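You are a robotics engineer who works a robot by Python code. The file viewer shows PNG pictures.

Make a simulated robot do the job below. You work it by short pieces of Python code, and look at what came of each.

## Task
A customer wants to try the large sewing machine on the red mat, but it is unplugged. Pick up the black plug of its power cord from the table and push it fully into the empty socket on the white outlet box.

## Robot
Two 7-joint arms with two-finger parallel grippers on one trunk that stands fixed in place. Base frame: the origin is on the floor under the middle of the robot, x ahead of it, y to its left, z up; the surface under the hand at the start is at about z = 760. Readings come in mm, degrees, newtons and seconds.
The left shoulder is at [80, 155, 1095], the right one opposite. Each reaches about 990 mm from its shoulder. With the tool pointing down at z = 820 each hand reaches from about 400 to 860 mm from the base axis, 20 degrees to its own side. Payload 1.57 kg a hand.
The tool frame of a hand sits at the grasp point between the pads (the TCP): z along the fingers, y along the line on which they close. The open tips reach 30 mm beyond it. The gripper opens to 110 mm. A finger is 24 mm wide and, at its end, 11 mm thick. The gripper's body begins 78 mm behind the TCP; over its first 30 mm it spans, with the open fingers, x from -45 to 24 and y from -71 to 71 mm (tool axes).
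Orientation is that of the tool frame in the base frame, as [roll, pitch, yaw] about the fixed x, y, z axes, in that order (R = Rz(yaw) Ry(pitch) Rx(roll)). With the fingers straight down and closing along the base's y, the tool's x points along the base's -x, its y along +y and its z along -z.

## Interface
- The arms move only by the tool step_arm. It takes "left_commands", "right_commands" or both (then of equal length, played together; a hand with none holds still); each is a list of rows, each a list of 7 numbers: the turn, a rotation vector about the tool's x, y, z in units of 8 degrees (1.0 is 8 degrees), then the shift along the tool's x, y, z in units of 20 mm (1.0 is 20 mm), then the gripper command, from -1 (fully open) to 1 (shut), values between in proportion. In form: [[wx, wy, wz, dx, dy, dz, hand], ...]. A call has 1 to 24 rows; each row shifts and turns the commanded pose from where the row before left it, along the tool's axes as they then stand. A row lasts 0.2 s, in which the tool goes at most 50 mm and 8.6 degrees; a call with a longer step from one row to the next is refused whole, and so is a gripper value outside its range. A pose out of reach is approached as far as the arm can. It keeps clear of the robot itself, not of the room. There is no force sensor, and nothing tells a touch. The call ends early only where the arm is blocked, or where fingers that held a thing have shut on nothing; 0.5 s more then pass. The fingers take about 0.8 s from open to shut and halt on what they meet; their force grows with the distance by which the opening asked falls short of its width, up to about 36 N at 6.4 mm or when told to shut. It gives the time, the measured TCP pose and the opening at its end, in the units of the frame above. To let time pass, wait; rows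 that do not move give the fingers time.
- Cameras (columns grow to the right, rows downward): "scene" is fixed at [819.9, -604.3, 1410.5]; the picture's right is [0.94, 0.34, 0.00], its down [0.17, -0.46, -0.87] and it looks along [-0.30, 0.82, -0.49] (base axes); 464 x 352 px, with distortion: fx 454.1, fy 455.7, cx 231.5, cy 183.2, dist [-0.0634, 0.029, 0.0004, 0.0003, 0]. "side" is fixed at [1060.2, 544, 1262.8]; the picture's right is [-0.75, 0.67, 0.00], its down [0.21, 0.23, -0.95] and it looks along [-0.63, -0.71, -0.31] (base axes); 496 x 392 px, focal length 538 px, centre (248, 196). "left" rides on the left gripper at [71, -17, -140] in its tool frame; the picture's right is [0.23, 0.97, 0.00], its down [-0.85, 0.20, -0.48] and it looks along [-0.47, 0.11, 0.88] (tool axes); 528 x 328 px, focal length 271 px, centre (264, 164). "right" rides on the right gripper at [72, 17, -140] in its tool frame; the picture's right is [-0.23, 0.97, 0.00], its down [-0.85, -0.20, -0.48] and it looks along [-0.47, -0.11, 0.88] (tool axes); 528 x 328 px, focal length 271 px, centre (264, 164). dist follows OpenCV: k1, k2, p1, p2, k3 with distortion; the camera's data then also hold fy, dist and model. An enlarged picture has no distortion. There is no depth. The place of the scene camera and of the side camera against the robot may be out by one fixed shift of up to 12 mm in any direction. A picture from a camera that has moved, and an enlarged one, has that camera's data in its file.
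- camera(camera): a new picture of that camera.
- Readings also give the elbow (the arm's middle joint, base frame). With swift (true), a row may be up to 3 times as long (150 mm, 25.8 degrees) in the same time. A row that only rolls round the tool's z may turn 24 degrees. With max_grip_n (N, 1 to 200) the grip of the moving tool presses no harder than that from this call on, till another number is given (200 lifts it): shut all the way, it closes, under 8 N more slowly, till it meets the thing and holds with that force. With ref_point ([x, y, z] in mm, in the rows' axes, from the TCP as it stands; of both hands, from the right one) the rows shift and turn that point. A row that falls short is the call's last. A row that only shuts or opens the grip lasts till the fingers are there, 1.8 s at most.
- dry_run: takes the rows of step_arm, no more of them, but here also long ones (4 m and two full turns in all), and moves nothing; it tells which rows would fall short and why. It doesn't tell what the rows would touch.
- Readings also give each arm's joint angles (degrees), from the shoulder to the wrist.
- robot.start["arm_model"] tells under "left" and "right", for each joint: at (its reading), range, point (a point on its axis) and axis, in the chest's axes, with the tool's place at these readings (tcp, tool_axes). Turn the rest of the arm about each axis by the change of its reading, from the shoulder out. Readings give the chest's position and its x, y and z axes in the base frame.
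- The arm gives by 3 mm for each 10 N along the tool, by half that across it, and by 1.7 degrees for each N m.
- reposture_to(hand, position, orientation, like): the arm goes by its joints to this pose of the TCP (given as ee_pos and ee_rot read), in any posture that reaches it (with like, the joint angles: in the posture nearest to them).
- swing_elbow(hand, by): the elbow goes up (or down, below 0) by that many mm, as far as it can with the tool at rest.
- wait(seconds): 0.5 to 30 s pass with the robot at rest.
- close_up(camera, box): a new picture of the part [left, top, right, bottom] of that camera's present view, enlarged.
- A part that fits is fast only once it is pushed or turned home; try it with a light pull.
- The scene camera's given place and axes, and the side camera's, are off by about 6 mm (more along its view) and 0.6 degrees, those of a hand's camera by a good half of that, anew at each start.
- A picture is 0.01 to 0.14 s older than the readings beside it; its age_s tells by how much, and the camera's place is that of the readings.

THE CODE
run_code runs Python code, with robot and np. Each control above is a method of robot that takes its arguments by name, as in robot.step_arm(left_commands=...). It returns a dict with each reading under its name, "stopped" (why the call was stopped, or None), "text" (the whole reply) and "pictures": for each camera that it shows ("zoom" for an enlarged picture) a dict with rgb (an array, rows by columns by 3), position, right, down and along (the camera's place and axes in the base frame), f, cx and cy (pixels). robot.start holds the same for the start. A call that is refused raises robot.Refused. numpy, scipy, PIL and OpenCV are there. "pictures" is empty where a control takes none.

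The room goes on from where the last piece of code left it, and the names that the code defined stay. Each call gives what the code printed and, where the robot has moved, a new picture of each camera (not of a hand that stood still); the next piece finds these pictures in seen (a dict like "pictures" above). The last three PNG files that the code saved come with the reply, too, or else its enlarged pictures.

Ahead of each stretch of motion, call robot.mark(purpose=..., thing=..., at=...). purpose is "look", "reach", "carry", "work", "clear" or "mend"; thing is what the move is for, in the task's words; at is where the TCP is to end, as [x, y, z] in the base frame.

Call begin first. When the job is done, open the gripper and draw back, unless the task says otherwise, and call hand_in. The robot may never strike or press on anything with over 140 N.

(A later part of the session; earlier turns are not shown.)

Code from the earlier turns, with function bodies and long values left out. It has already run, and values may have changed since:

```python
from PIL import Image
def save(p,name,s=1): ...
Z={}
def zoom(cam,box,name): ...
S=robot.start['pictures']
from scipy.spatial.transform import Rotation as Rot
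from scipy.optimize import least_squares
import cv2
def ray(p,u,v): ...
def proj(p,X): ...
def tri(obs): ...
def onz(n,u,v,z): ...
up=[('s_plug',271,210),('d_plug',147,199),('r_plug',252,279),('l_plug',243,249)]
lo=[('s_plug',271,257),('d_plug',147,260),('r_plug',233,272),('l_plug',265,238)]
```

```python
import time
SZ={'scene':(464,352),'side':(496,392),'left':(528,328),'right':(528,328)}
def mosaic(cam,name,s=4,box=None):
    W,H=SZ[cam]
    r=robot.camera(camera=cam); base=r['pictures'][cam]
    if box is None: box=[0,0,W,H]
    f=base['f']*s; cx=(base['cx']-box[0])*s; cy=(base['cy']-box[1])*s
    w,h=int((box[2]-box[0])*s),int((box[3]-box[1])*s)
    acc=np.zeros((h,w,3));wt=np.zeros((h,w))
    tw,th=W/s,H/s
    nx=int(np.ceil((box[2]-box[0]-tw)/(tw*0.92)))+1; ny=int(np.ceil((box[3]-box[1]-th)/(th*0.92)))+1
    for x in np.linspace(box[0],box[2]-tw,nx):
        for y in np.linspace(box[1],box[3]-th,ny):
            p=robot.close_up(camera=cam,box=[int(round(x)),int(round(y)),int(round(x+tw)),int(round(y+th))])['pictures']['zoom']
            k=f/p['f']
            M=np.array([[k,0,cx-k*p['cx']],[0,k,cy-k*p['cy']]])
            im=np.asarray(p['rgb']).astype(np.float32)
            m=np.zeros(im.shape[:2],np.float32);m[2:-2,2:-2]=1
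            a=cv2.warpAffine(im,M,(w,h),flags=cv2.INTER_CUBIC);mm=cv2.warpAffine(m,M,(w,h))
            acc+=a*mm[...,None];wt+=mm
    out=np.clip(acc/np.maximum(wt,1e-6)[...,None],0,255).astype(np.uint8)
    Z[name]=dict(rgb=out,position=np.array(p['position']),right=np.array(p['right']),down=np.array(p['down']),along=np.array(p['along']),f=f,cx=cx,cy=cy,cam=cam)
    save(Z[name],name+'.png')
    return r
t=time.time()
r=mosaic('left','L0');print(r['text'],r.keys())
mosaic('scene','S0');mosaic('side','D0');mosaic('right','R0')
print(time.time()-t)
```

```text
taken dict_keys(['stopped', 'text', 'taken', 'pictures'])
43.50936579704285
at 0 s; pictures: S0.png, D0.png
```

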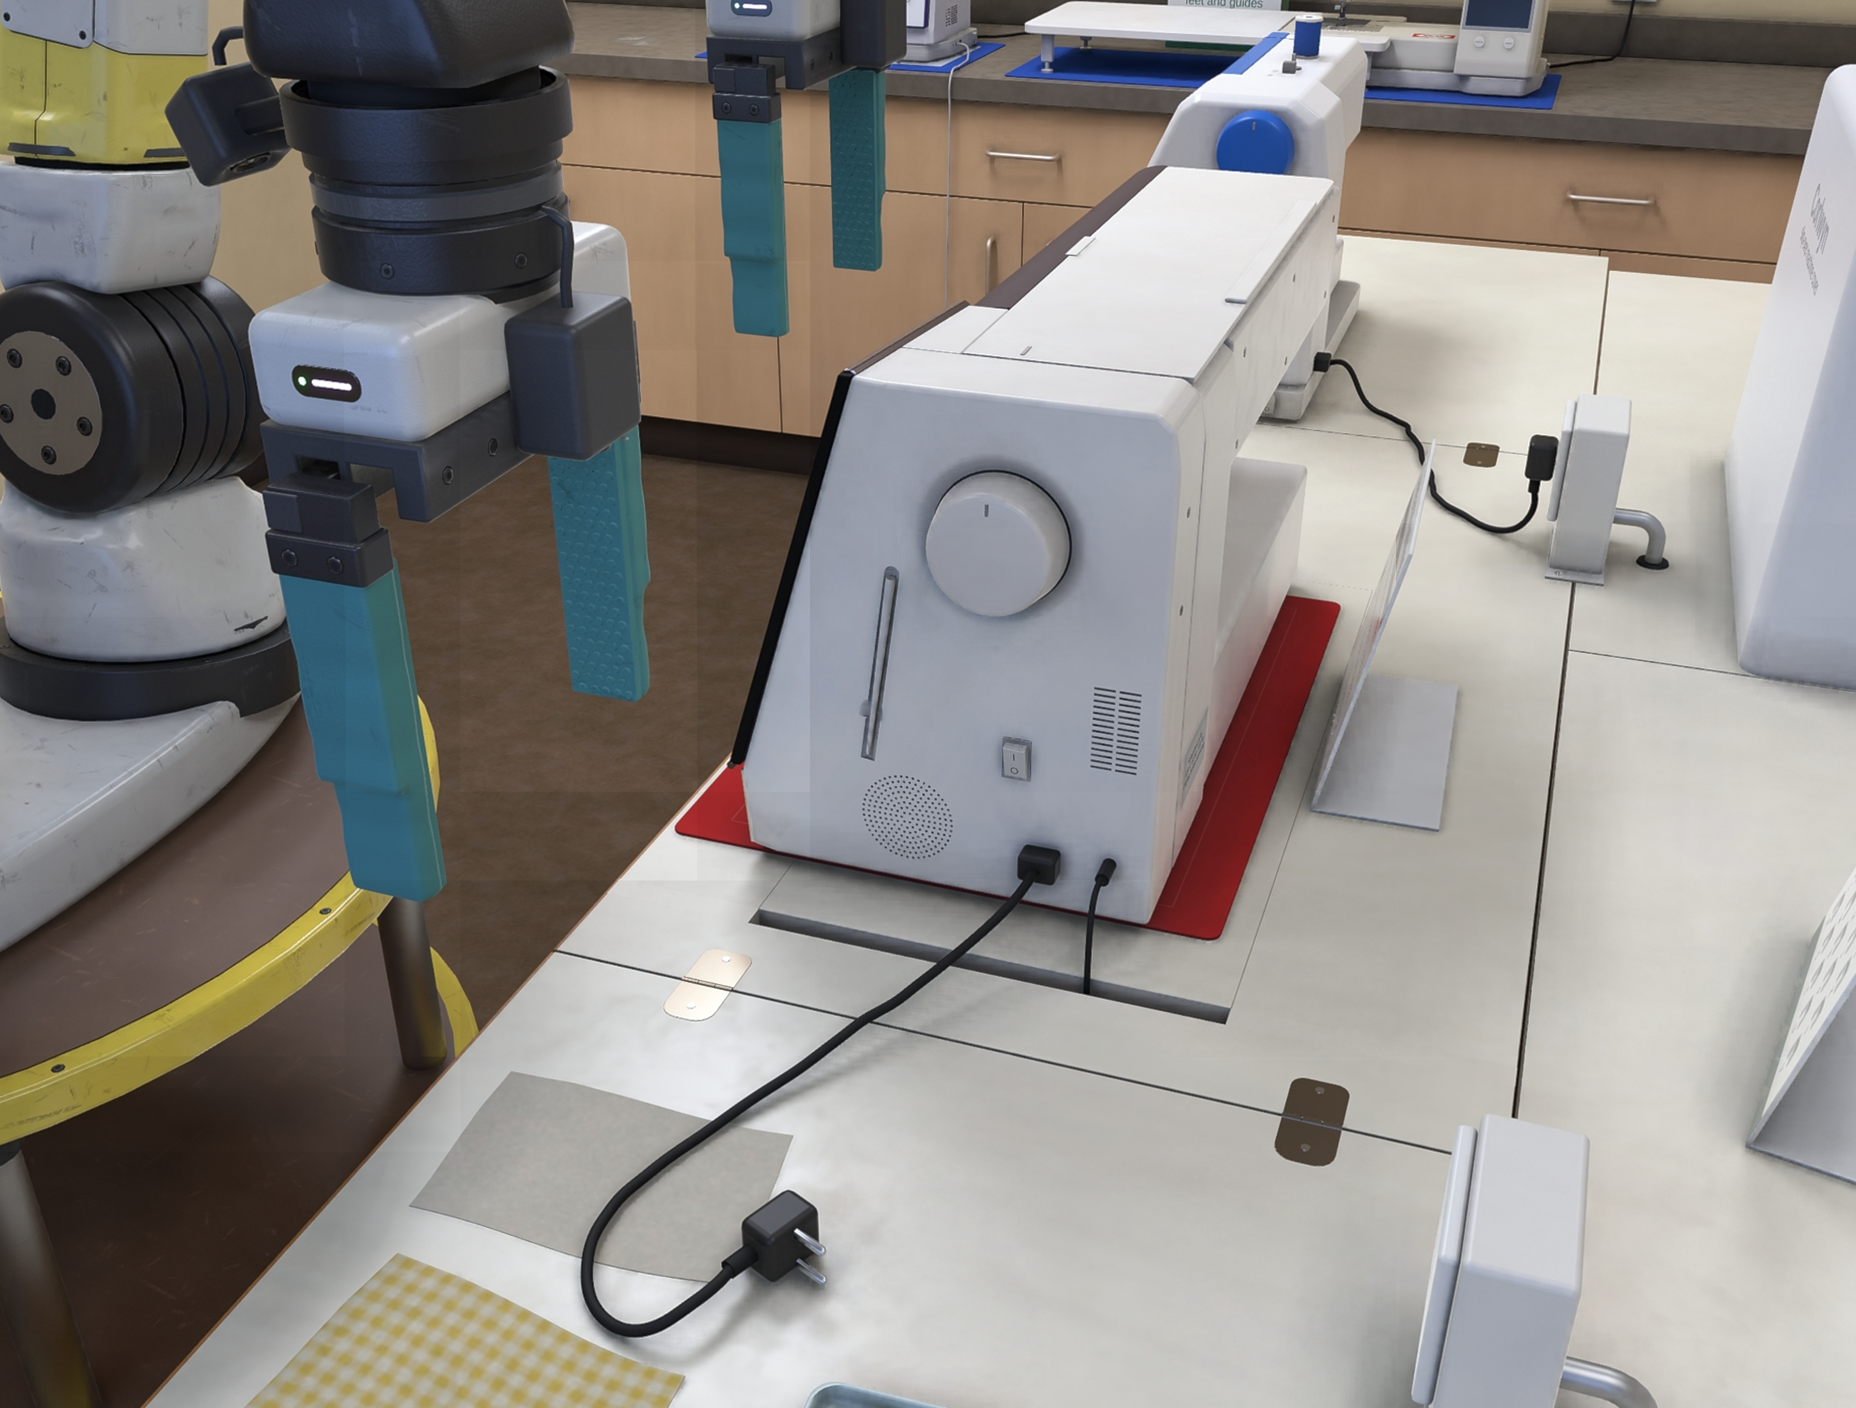

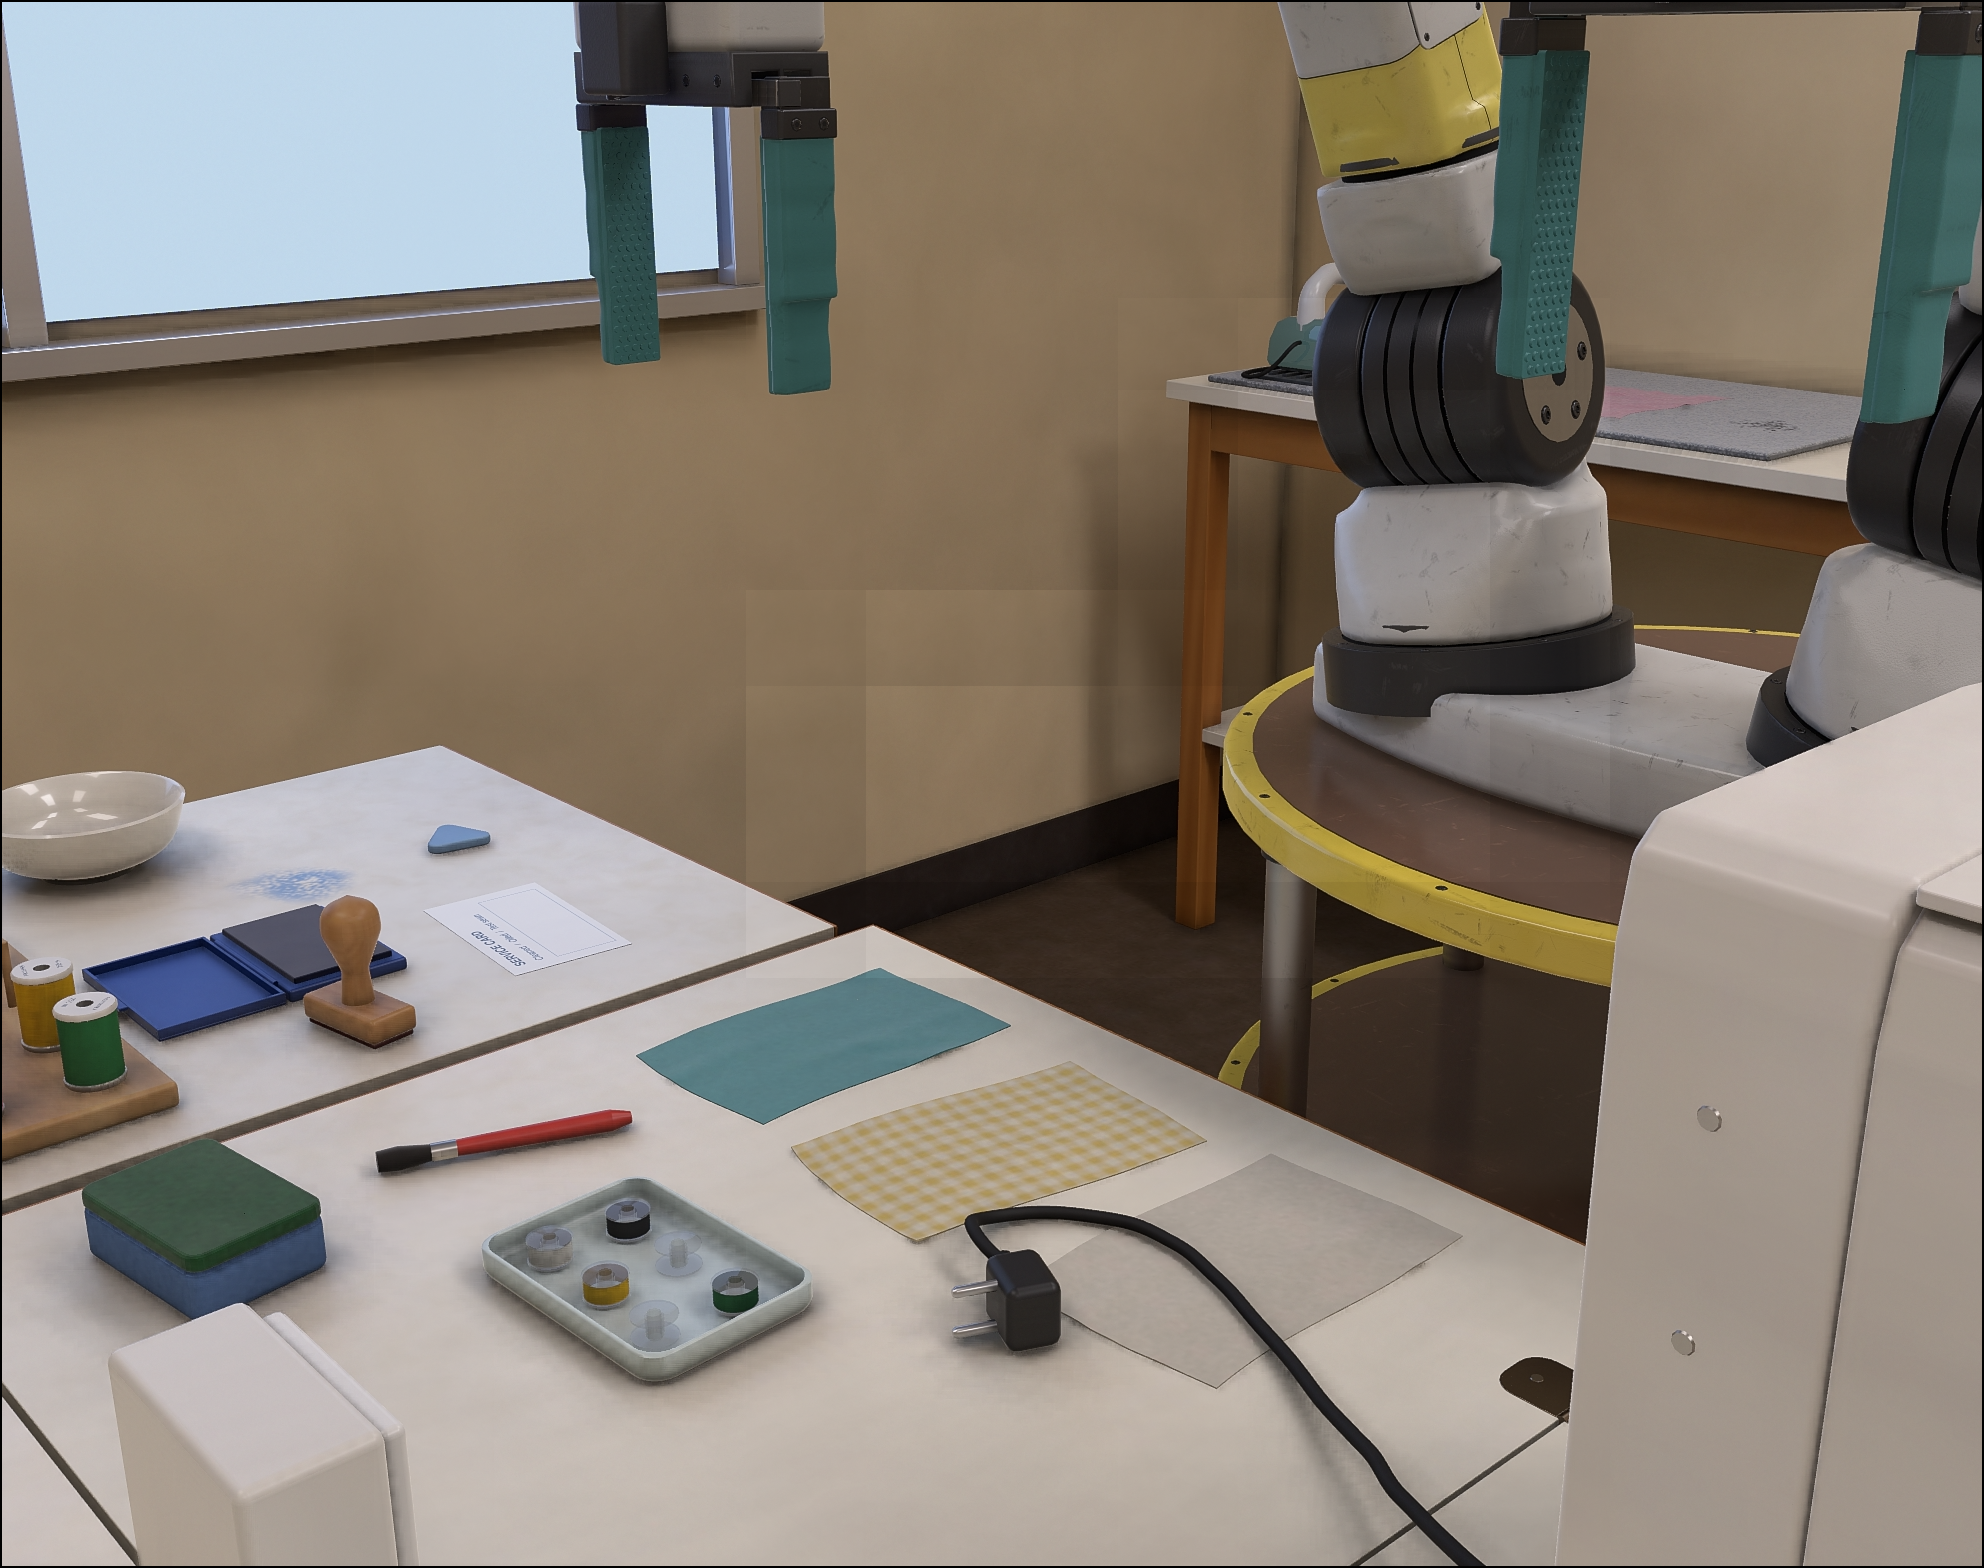

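View /workdir/runs/start0/R0.png

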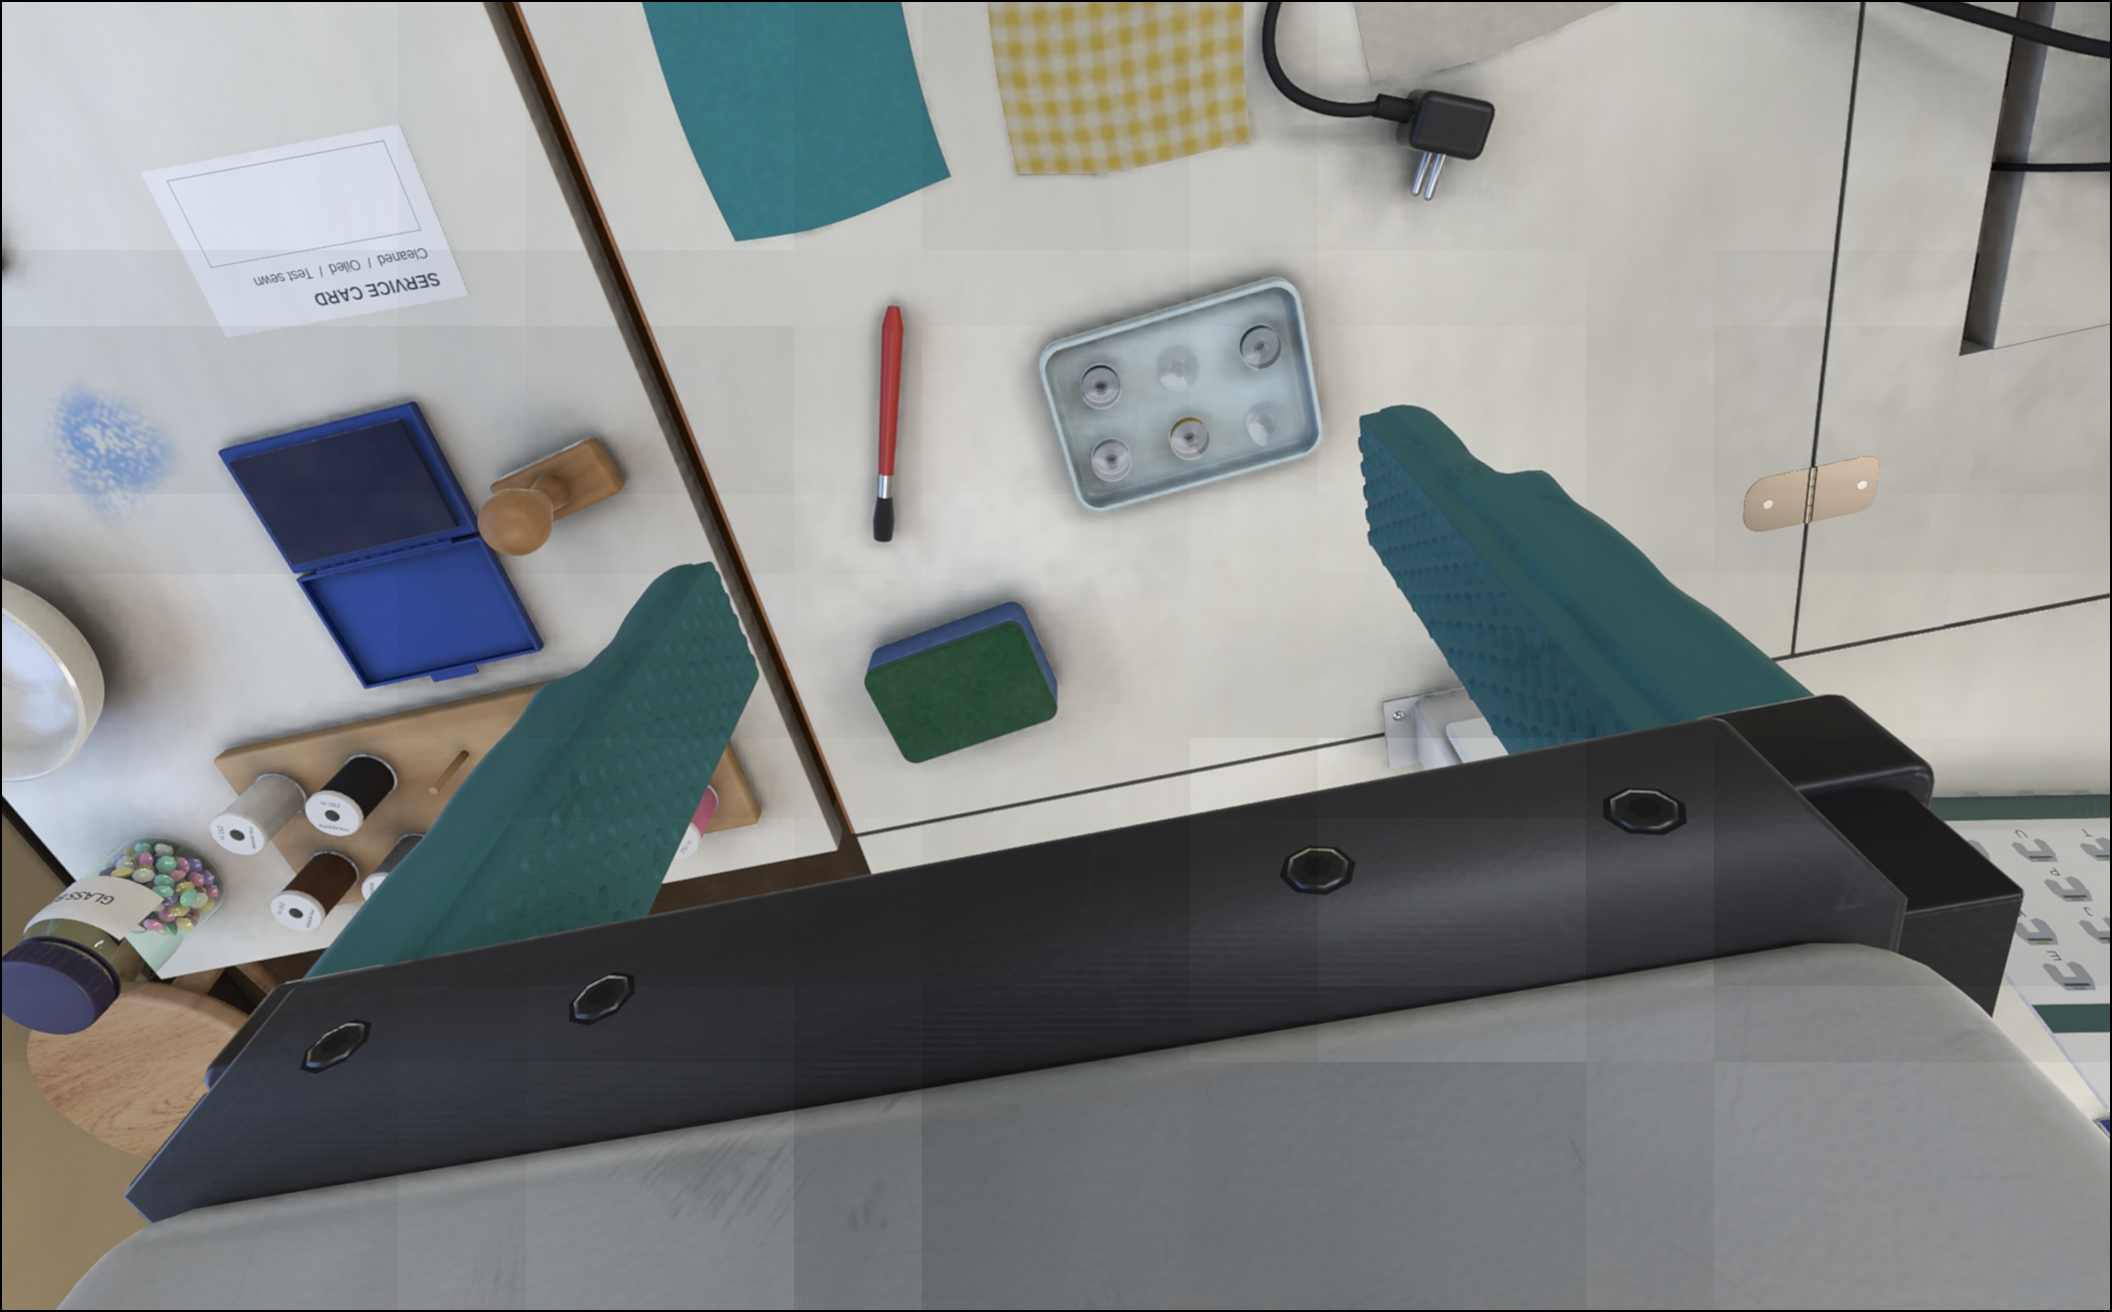

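View /workdir/runs/start0/L0.png

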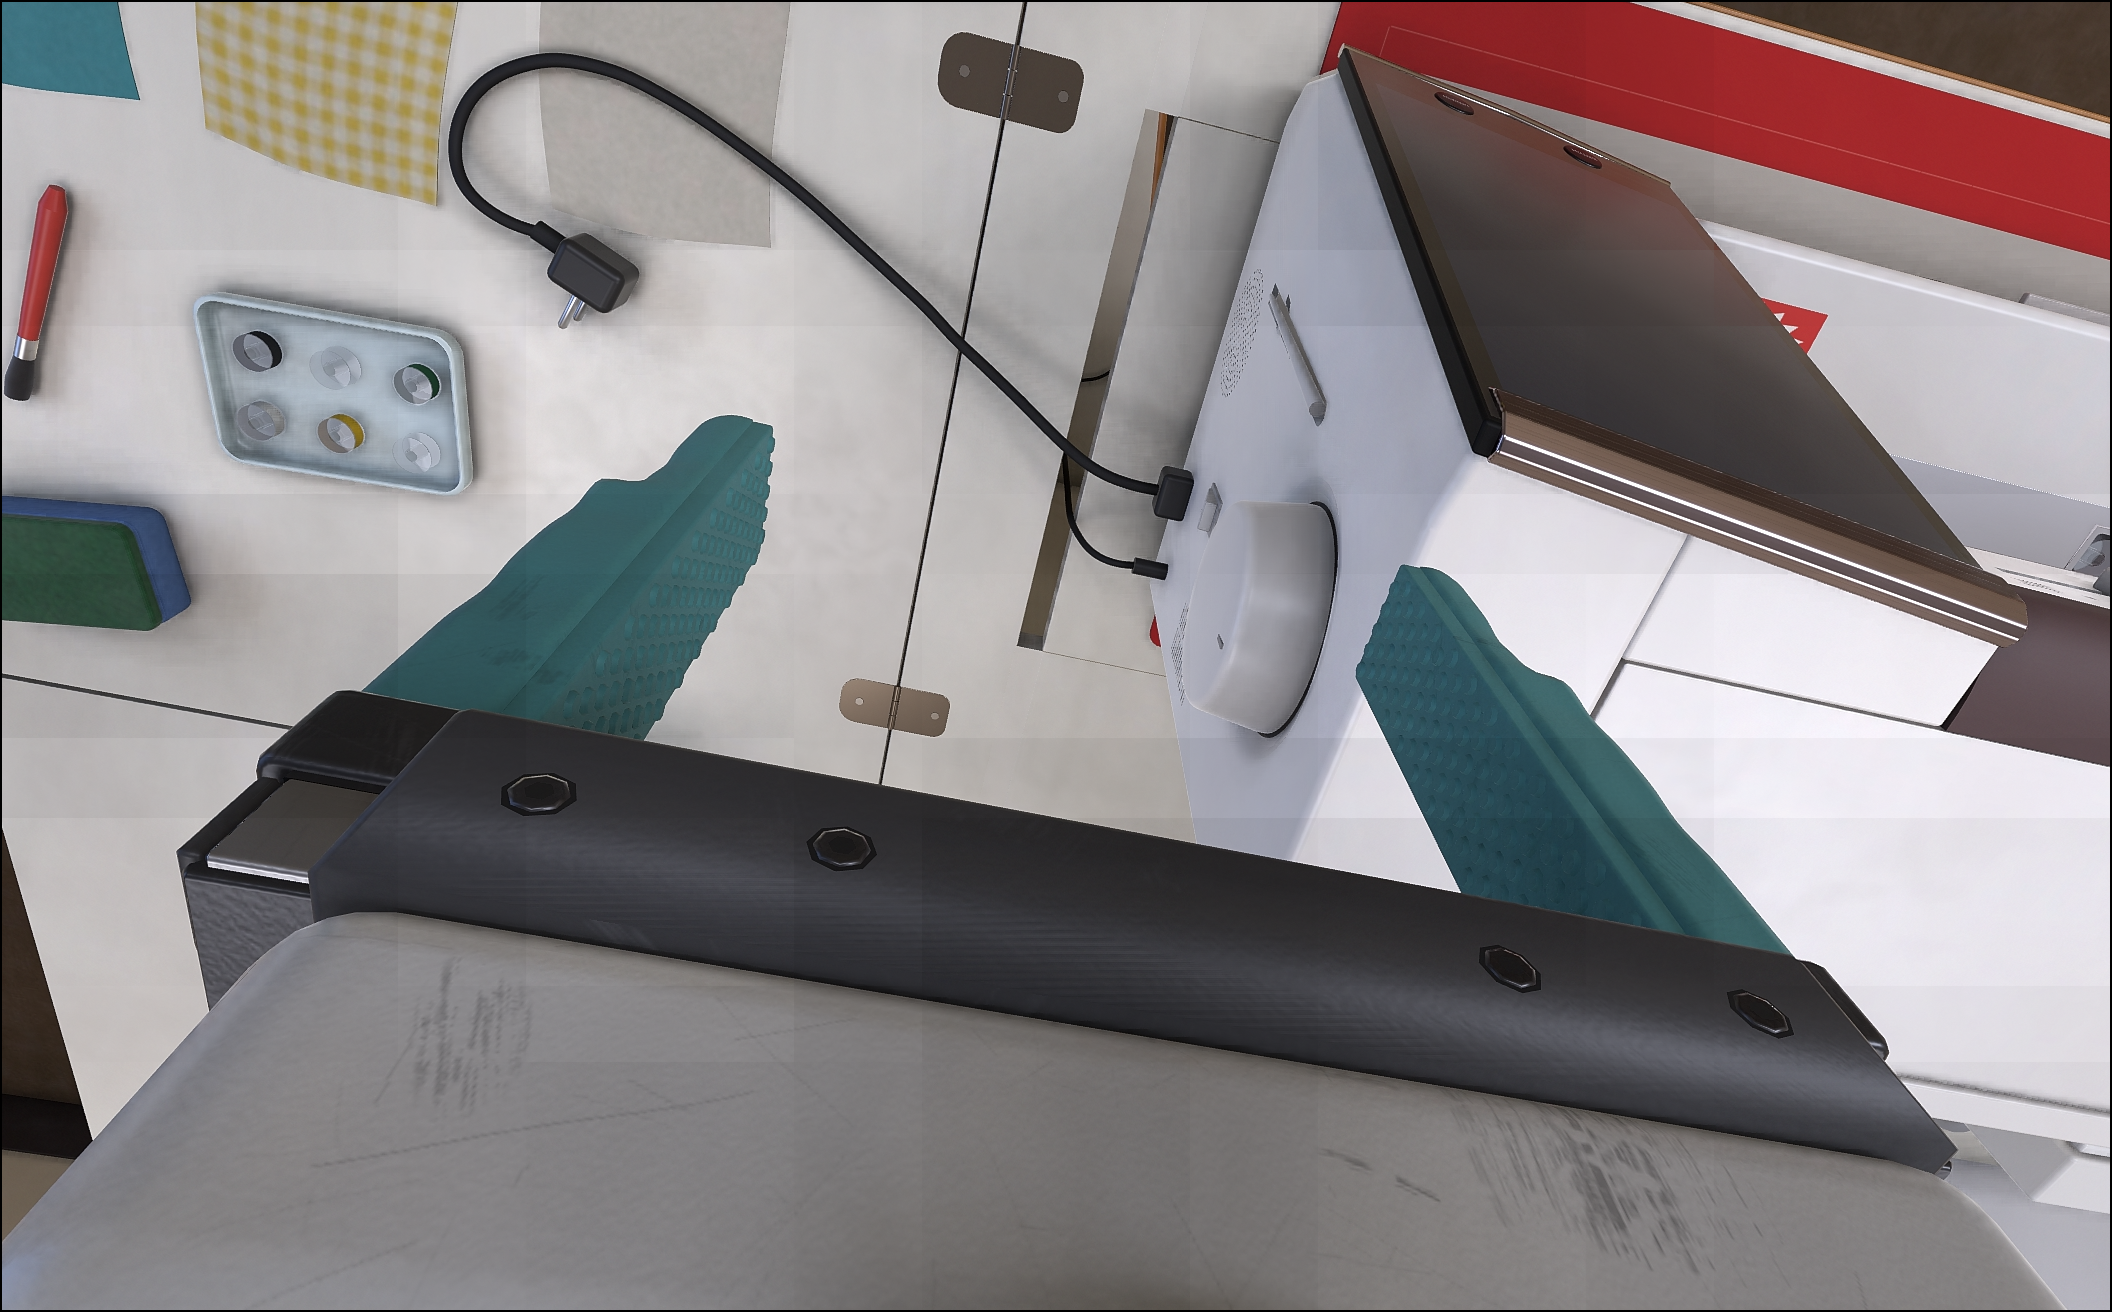

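```python
OBS={
'G1':[('S0',511,1072),('D0',1462,1236)],
'G2':[('S0',793,1136),('D0',1217,1387),('L0',770,247)],
'G3':[('S0',411,1206),('D0',1272,1154)],
'G4':[('R0',1371,82),('L0',551,207)],
'Y1':[('S0',398,1254),('D0',1207,1140)],
'Y2':[('S0',685,1376),('D0',916,1241),('R0',1250,142),('L0',436,206)],
'Y3':[('D0',792,1149),('R0',1017,174),('L0',206,128)],
'T1':[('D0',764,1123),('R0',950,176),('L0',140,99)],
'T2':[('D0',636,1056),('R0',736,241)],
'C1':[('R0',399,125),('D0',632,944)],'C2':[('R0',467,295),('D0',514,976)],
'C3':[('R0',227,337),('D0',424,910)],'C4':[('R0',142,172),('D0',538,883)],
'H1a':[('S0',690,1006),('L0',964,71),('D0',1537,1378)],
'H1b':[('S0',726,959),('L0',1063,96)],
'H2a':[('S0',1304,1148),('L0',859,701),('R0',1768,504)],
'H2b':[('S0',1319,1091),('L0',935,716),('R0',1862,485)],
'K1':[('S0',1227,1023),('R0',1960,355),('L0',1017,645)],
'K2':[('S0',749,920),('L0',1146,109)],
'b1':[('D0',628,1208),('R0',1101,387),('L0',253,351)],
'b2':[('D0',735,1279),('R0',1261,347),('L0',413,384)],
'b3':[('D0',605,1272),('R0',1190,440),('L0',337,434)],
'pu':up,'pl':lo,
}
# view -> pose key
VP={'S0':'scene','s_plug':'scene','s_box':'scene','s_box2':'scene','s_box2b':'scene','D0':'side','d_plug':'side','d_box':'side','R0':'r0','r_plug':'r0','r_box':'r0','L0':'l0','l_plug':'l0'}
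def Rof(rpy): return Rot.from_euler('xyz',rpy,degrees=True).as_matrix()
def camR(p):
    M=np.stack([p['right'],p['down'],p['along']],1);U,_,Vt=np.linalg.svd(M);return U@Vt
st=robot.start
HP={'r0':dict(hand='right',p=np.array(st['right_ee_pos']),R=Rof(st['right_ee_rot']),view='R0',w=110.),
    'l0':dict(hand='left',p=np.array(st['left_ee_pos']),R=Rof(st['left_ee_rot']),view='L0',w=110.)}
# tool-fixed points: (pose, kind, sx, sy, view,u,v)
TOBS=[('r0','tip',1,1,'S0',573,690),('r0','tip',-1,1,'S0',638,701),('r0','tip',1,1,'R0',1360,416),('r0','tip',-1,1,'R0',1370,541),
('r0','tip',1,-1,'R0',714,563),('r0','tip',-1,-1,'R0',758,678),('r0','tip',-1,-1,'D0',616,364),('r0','tip',1,-1,'D0',660,360),
('l0','tip',1,1,'S0',833,267),('l0','tip',-1,1,'S0',876,270),('l0','tip',1,1,'L0',1402,566),('l0','tip',-1,1,'L0',1357,675),
('l0','tip',-1,-1,'D0',1520,378),('l0','tip',1,-1,'D0',1564,374),('l0','tip',1,-1,'L0',773,425),('l0','tip',-1,-1,'L0',764,548),
('r0','s2',1,-1,'R0',335,1046),('r0','s1',1,-1,'R0',602,998),('r0','s1',1,1,'R0',1317,869),('r0','s2',1,1,'R0',1644,811),
('l0','s2',1,-1,'L0',538,793),('l0','s1',1,-1,'L0',841,848),('l0','s1',1,1,'L0',1510,968),('l0','s2',1,1,'L0',1760,1013)]
FLAT=['G1','G2','G3','G4','Y1','Y2','Y3','T1','T2','K1','K2']
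def rv(v): return Rot.from_rotvec(np.radians(v)).as_matrix()
def BA(verbose=True):
    global CAL,PTS,SOL
    NOM={}
    for h in ('left','right'):
        ks=[k for k in HP if HP[k]['hand']==h]
        t=np.mean([HP[k]['R'].T@(Z[HP[k]['view']]['position']-HP[k]['p']) for k in ks],0)
        R=Rot.from_matrix([HP[k]['R'].T@camR(Z[HP[k]['view']]) for k in ks]).mean().as_matrix()
        NOM[h]=(t,R)
    idx={};x0=[]
    def add(n,v): idx[n]=slice(len(x0),len(x0)+len(v));x0.extend(v)
    for n in ['scene','side','Xleft','Xright']+list(HP): add(n,[0]*6)
    add('shift',[0]*3);add('geo',[11,24,20,45,-85,0,30]);add('zt',[760])
    for n,o in OBS.items(): add('P'+n,list(tri(o)[0]))
    def poses(x):
        C={};T={}
        for n,v in (('scene','S0'),('side','D0')):
            d=x[idx[n]];C[n]=(Z[v]['position']+d[:3]+x[idx['shift']],rv(d[3:])@camR(Z[v]))
        for k,h in HP.items():
            d=x[idx[k]];p=h['p']+d[:3];R=rv(d[3:])@h['R'];T[k]=(p,R)
            e=x[idx['X'+h['hand']]];t,Rc=NOM[h['hand']]
            C[k]=(p+R@(t+e[:3]),R@rv(e[3:])@Rc)
        return C,T
    def pr(C,v,X):
        c,R=C[VP[v]];q=R.T@(X-c);z=Z[v]
        return np.array([z['cx']+z['f']*q[0]/q[2],z['cy']+z['f']*q[1]/q[2]])
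    def res(x,lab=False):
        C,T=poses(x);r=[];L=[]
        for n,o in OBS.items():
            for v,a,b in o: r.append((pr(C,v,x[idx['P'+n]])-[a,b])/1.3);L.append((n,v))
        g=x[idx['geo']]
        for k,kind,sx,sy,v,a,b in TOBS:
            q={'tip':[sx*g[0],sy*(HP[k]['w']/2+g[5]),g[6]],'s1':[g[1],sy*g[2],g[4]],'s2':[g[1],sy*g[3],g[4]]}[kind]
            r.append((pr(C,v,T[k][0]+T[k][1]@q)-[a,b])/(3.5 if VP[v]==k and kind=='tip' else 2));L.append((kind,k,v))
        for n in ('scene','side'): r.append(x[idx[n]]/[5,5,5,.5,.5,.5]);L.append(n)
        for n in ('Xleft','Xright'): r.append(x[idx[n]]/[3,3,3,.35,.35,.35]);L.append(n)
        r.append(x[idx['shift']]/6);L.append('shift')
        for k,h in HP.items():
            r.append(x[idx[k]]/[.5,.5,.5,.1,.1,.1]);L.append(k)
            t,Rc=NOM[h['hand']];z=Z[h['view']]
            r.append(np.r_[(T[k][0]+T[k][1]@t-z['position'])/.6,np.degrees(Rot.from_matrix(T[k][1]@Rc@camR(z).T).as_rotvec())/.1]);L.append(k+'c')
        r.append(np.array([(g[6]-30)/.5,g[5]/.5,(g[1]-24)/5]));L.append('geo')
        r.append(np.array([(x[idx['P'+n]][2]-x[idx['zt']][0]-(0.8 if n[0] in 'GYT' else 0))/.6 for n in FLAT]));L.append('flat')
        return (r,L) if lab else np.concatenate(r)
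    s=least_squares(res,np.array(x0,float),loss='soft_l1',f_scale=2)
    x=s.x;C,T=poses(x);CAL=C;PTS={n:x[idx['P'+n]] for n in OBS}
    cov=np.linalg.inv(s.jac.T@s.jac);sd=np.sqrt(np.diag(cov))
    SOL=dict(T=T,X={h:(NOM[h][0]+x[idx['X'+h]][:3],rv(x[idx['X'+h]][3:])@NOM[h][1]) for h in NOM},NOM=NOM,zt=x[idx['zt']][0],sd={n:sd[idx['P'+n]] for n in OBS})
    if verbose:
        print('cost',s.cost,len(s.fun),len(x))
        for n in idx:
            if n[0]!='P': print(n,x[idx[n]],'+-',sd[idx[n]])
        for r,l in zip(*res(x,True)):
            if np.abs(r).max()>2.2: print('  big',l,r)
def cal(v):
    c,R=CAL[VP[v]];z=dict(Z[v]);z.update(position=c,right=R[:,0],down=R[:,1],along=R[:,2]);return z
def tric(obs):
    A=np.zeros((3,3));b=np.zeros(3);rs=[]
    for n,u,v in obs:
        o,d=ray(cal(n),u,v);M=np.eye(3)-np.outer(d,d);A+=M;b+=M@o;rs.append((o,M))
    X=np.linalg.solve(A,b)
    return X,np.array([np.linalg.norm(M@(X-o)) for o,M in rs])
def onpl(n,u,v,val,ax=2):
    o,d=ray(cal(n),u,v);return o+d*(val-o[ax])/d[ax]
BA()
for n in PTS: print(n,PTS[n],SOL['sd'][n])
for o in ([('s_box',168,64),('d_box',384,243)],[('s_box',271,83),('d_box',224,314)],[('s_box',262,238),('d_box',78,153)],[('s_box',150,207),('d_box',228,93)],[('s_box',146,74),('d_box',410,233)],[('s_box',128,199),('d_box',270,103)],[('s_box',102,337),('r_box',274,171)]): print(tric(o))
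```

```text
cost 27.67045275610421 241 119
scene [-0.24 -0.09  2.85  0.16  0.25 -0.21] +- [3.3  3.44 3.37 0.11 0.14 0.1 ]
side [-0.71  3.26 -2.22  0.23 -0.31 -0.11] +- [3.36 3.47 3.41 0.09 0.16 0.11]
Xleft [ 0.42 -4.47 -7.09  0.08  0.15  0.24] +- [0.67 0.45 0.97 0.09 0.15 0.09]
Xright [-0.96  3.21 -2.5  -0.1  -0.18  0.06] +- [0.67 0.42 0.93 0.09 0.16 0.1 ]
r0 [-0.03  0.1   0.2  -0.   -0.01  0.01] +- [0.37 0.39 0.37 0.06 0.07 0.07]
l0 [ 0.04 -0.11 -0.21  0.01  0.01 -0.  ] +- [0.37 0.39 0.37 0.06 0.07 0.07]
shift [-1.38  4.65  0.83] +- [3.29 3.3  3.38]
geo [ 11.52  23.07  25.18  45.91 -87.16   0.83  30.2 ] +- [0.21 0.79 0.42 0.75 1.04 0.32 0.51]
zt [759.98] +- [1.34]
  big Xleft [ 0.14 -1.49 -2.36  0.22  0.43  0.7 ]
G1 [336.1   60.56 760.69] [1.4  0.87 1.42]
G2 [503.24  65.34 760.64] [1.07 0.74 1.34]
G3 [342.35 -46.33 760.69] [1.37 0.9  1.42]
G4 [509.3  -43.1  760.93] [1.09 0.79 1.42]
Y1 [355.2  -76.72 760.75] [1.34 0.9  1.41]
Y2 [521.25 -98.74 761.36] [1.04 0.77 1.33]
Y3 [ 509.96 -206.07  760.76] [1.1  0.95 1.39]
T1 [ 504.04 -236.15  760.57] [1.11 1.   1.4 ]
T2 [ 508.6  -343.42  760.4 ] [1.23 1.27 1.45]
C1 [ 426.76 -474.55  759.53] [1.41 1.88 2.07]
C2 [ 502.17 -480.96  758.78] [1.35 1.87 1.95]
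C3 [ 493.32 -605.62  759.87] [1.48 2.54 2.19]
C4 [ 417.35 -599.53  760.02] [1.59 2.63 2.36]
H1a [403.69 146.76 760.74] [1.15 0.77 1.43]
H1b [403.73 194.72 760.95] [1.17 0.91 1.76]
H2a [759.18 146.55 760.15] [1.32 1.   1.72]
H2b [759.44 194.64 759.99] [1.35 1.07 1.76]
K1 [699.23 234.9  759.86] [1.36 1.1  1.43]
K2 [400.19 235.2  760.4 ] [1.2  0.97 1.46]
b1 [ 612.4  -188.49  774.41] [1.1  0.94 1.43]
b2 [ 611.24 -108.54  774.35] [1.07 0.84 1.38]
b3 [ 648.86 -149.98  774.22] [1.1  0.91 1.42]
pu [560.41 -27.99 784.53] [0.96 0.67 1.22]
pl [560.28 -28.15 765.43] [1.01 0.69 1.27]
(array([839.35,  45.95, 888.26]), array([0.11, 0.11]))
(array([882.53,  47.42, 889.16]), array([0.56, 0.56]))
(array([882.54, -46.67, 887.81]), array([0.72, 0.72]))
(array([839.89, -46.1 , 889.01]), array([0.16, 0.16]))
(array([830.42,  41.01, 884.17]), array([0.29, 0.29]))
(array([830.98, -40.04, 884.78]), array([0.01, 0.01]))
(array([830.72, -40.98, 803.87]), array([0.12, 0.12]))
at 0 s; pictures: none, as the robot has not moved
```

```python
from scipy.spatial import ConvexHull
from scipy.ndimage import map_coordinates,gaussian_filter
import itertools
SG=np.array(list(itertools.product([-1,1],repeat=3)))
def support(c,P,R,dims,r,angs):
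    # support function of the rounded box's outline in picture c
    X=P+(SG*(np.array(dims)/2-r))@R.T
    Rc=np.stack([c['right'],c['down'],c['along']],1);q=(X-c['position'])@Rc
    out=[];pts=[]
    for a in angs:
        n=np.array([np.cos(a),np.sin(a)])
        s=(q[:,:2]@n)/q[:,2]
        h=s+r*np.sqrt(1+s*s)/q[:,2]
        i=np.argmax(h);out.append(h[i]*c['f']+n@[c['cx'],c['cy']])
    return np.array(out)
sph=Rot.random(400,random_state=0).apply([0,0,1.])
def outline(c,P,R,dims,r):
    X=P+(SG*(np.array(dims)/2-r))@R.T
    uv=proj(c,(X[:,None]+r*sph[None]).reshape(-1,3));return uv[ConvexHull(uv).vertices]
def raybox(o,d,P,R,half):
    o=R.T@(o-P);d=d@R
    t=-(d@o);lo_=t-60;hi_=t+60
    def f(t):
        q=np.abs(o+t[:,None]*d)-half
        return np.linalg.norm(np.maximum(q,0),axis=1)+np.minimum(q.max(1),0)
    for _ in range(55):
        a=lo_+(hi_-lo_)*.382;b=lo_+(hi_-lo_)*.618;m=f(a)<f(b);hi_=np.where(m,b,hi_);lo_=np.where(m,lo_,a)
    return f((lo_+hi_)/2)
def edges(v,P,R,dims,r,w=8,dark=95,light=110):
    c=cal(v);ol=outline(c,P,R,dims,r);ol=np.vstack([ol,ol[:1]])
    s=np.r_[0,np.cumsum(np.linalg.norm(np.diff(ol,axis=0),axis=1))];ss=np.linspace(0,s[-1],100,endpoint=False)
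    p=np.stack([np.interp(ss,s,ol[:,0]),np.interp(ss,s,ol[:,1])],1)
    t=np.roll(p,-1,0)-np.roll(p,1,0);n=np.stack([t[:,1],-t[:,0]],1);n/=np.linalg.norm(n,axis=1)[:,None]
    if ((p-p.mean(0))*n).sum()<0:n=-n
    g=gaussian_filter(np.asarray(c['rgb']).astype(float).mean(2),.7);out=[];k=np.arange(-w,w+.1,.25)
    for a,b in zip(p,n):
        q=a+k[:,None]*b;val=map_coordinates(g,[q[:,1],q[:,0]],order=1);gr=np.gradient(val);i=np.argmax(gr)
        if 8<=i<len(k)-8 and val[i-8]<dark and val[i+8]>light and gr[i]>3: out.append(q[i])
    return np.array(out).reshape(-1,2)
def rays(c,uv):
    d=c['along']+np.outer((uv[:,0]-c['cx'])/c['f'],c['right'])+np.outer((uv[:,1]-c['cy'])/c['f'],c['down']);return d/np.linalg.norm(d,axis=1)[:,None]
views=['s_plug','d_plug','r_plug','l_plug']
x=np.array([532,-15,775,0,0,-25,27,39,30,4.])
for it,w in enumerate([16,9,6]):
    E={v:edges(v,x[:3],Rof(x[3:6]),x[6:9],x[9],w) for v in views}
    def res(y):
        return np.concatenate([raybox(cal(v)['position'],rays(cal(v),E[v]+y[10+2*i:12+2*i]),y[:3],Rof(y[3:6]),y[6:9]/2-y[9])-y[9] for i,v in enumerate(views)]+[y[10:]*.1])
    s=least_squares(res,np.r_[x,np.zeros(8)],loss='soft_l1',f_scale=.2,diff_step=None,x_scale=1.);x=s.x[:10]
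    print(s.x,np.std(s.fun),[len(E[v]) for v in views])
plug0=x.copy()
R=Rof(x[3:6]);print('tips',R.T@(PTS['pu']-x[:3]),R.T@(PTS['pl']-x[:3]))
re=tric([('s_plug',121,238),('r_plug',176,139),('l_plug',205,103)]);print('relief end',re,R.T@(re[0]-x[:3]))
def overlay(v,P,R,dims,r,extra=(),s=2):
    c=cal(v);im=cv2.resize(np.asarray(c['rgb']).astype(np.uint8),None,fx=s,fy=s,interpolation=cv2.INTER_CUBIC)
    F=lambda uv:np.round(((uv+.5)*s-.5)*16).astype(np.int32)
    cv2.polylines(im,[F(outline(c,P,R,dims,r))],True,(255,0,0),1,cv2.LINE_AA,4)
    for e in extra: cv2.polylines(im,[F(proj(c,P+np.array(e)@R.T))],False,(0,255,0),1,cv2.LINE_AA,4)
    return im
ex=[[[x[6]/2,0,z],[x[6]/2+19,0,z]] for z in(-9.5,9.5)]+[[[0,-x[7]/2,0],[0,-x[7]/2-16,0]]]
ims=[overlay(v,x[:3],R,x[6:9],x[9],ex)[:650,:920] for v in views]
Image.fromarray(np.vstack([np.hstack(ims[:2]),np.hstack(ims[2:])])).save('ov.png')
```

```text
[532.8  -16.11 773.44  -0.61  -0.32 -23.09  23.53  33.9   31.17   5.02
   0.6    1.53  -0.85   2.79   0.8    0.43   2.64  -0.14] 0.7326632844546379 [61, 62, 57, 72]
[532.79 -16.23 773.89  -0.32  -0.42 -23.12  23.58  33.82  30.79   5.04
   0.3    1.15  -1.04   1.83   0.5    0.31   1.93   0.01] 0.20755669338463387 [57, 56, 63, 76]
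[532.78 -16.24 774.21  -0.29  -0.12 -23.04  23.6   33.78  30.35   5.02
   0.23   0.96  -1.12   1.35   0.5    0.45   1.49   0.05] 0.14179978290838322 [56, 57, 63, 73]
tips [30.04 -0.05 10.25] [29.94 -0.15 -8.85]
relief end (array([518.4 , -44.53, 774.72]), array([0.32, 0.06, 0.29])) [ -2.16 -31.66   0.35]
at 0 s; pictures: ov.png
```

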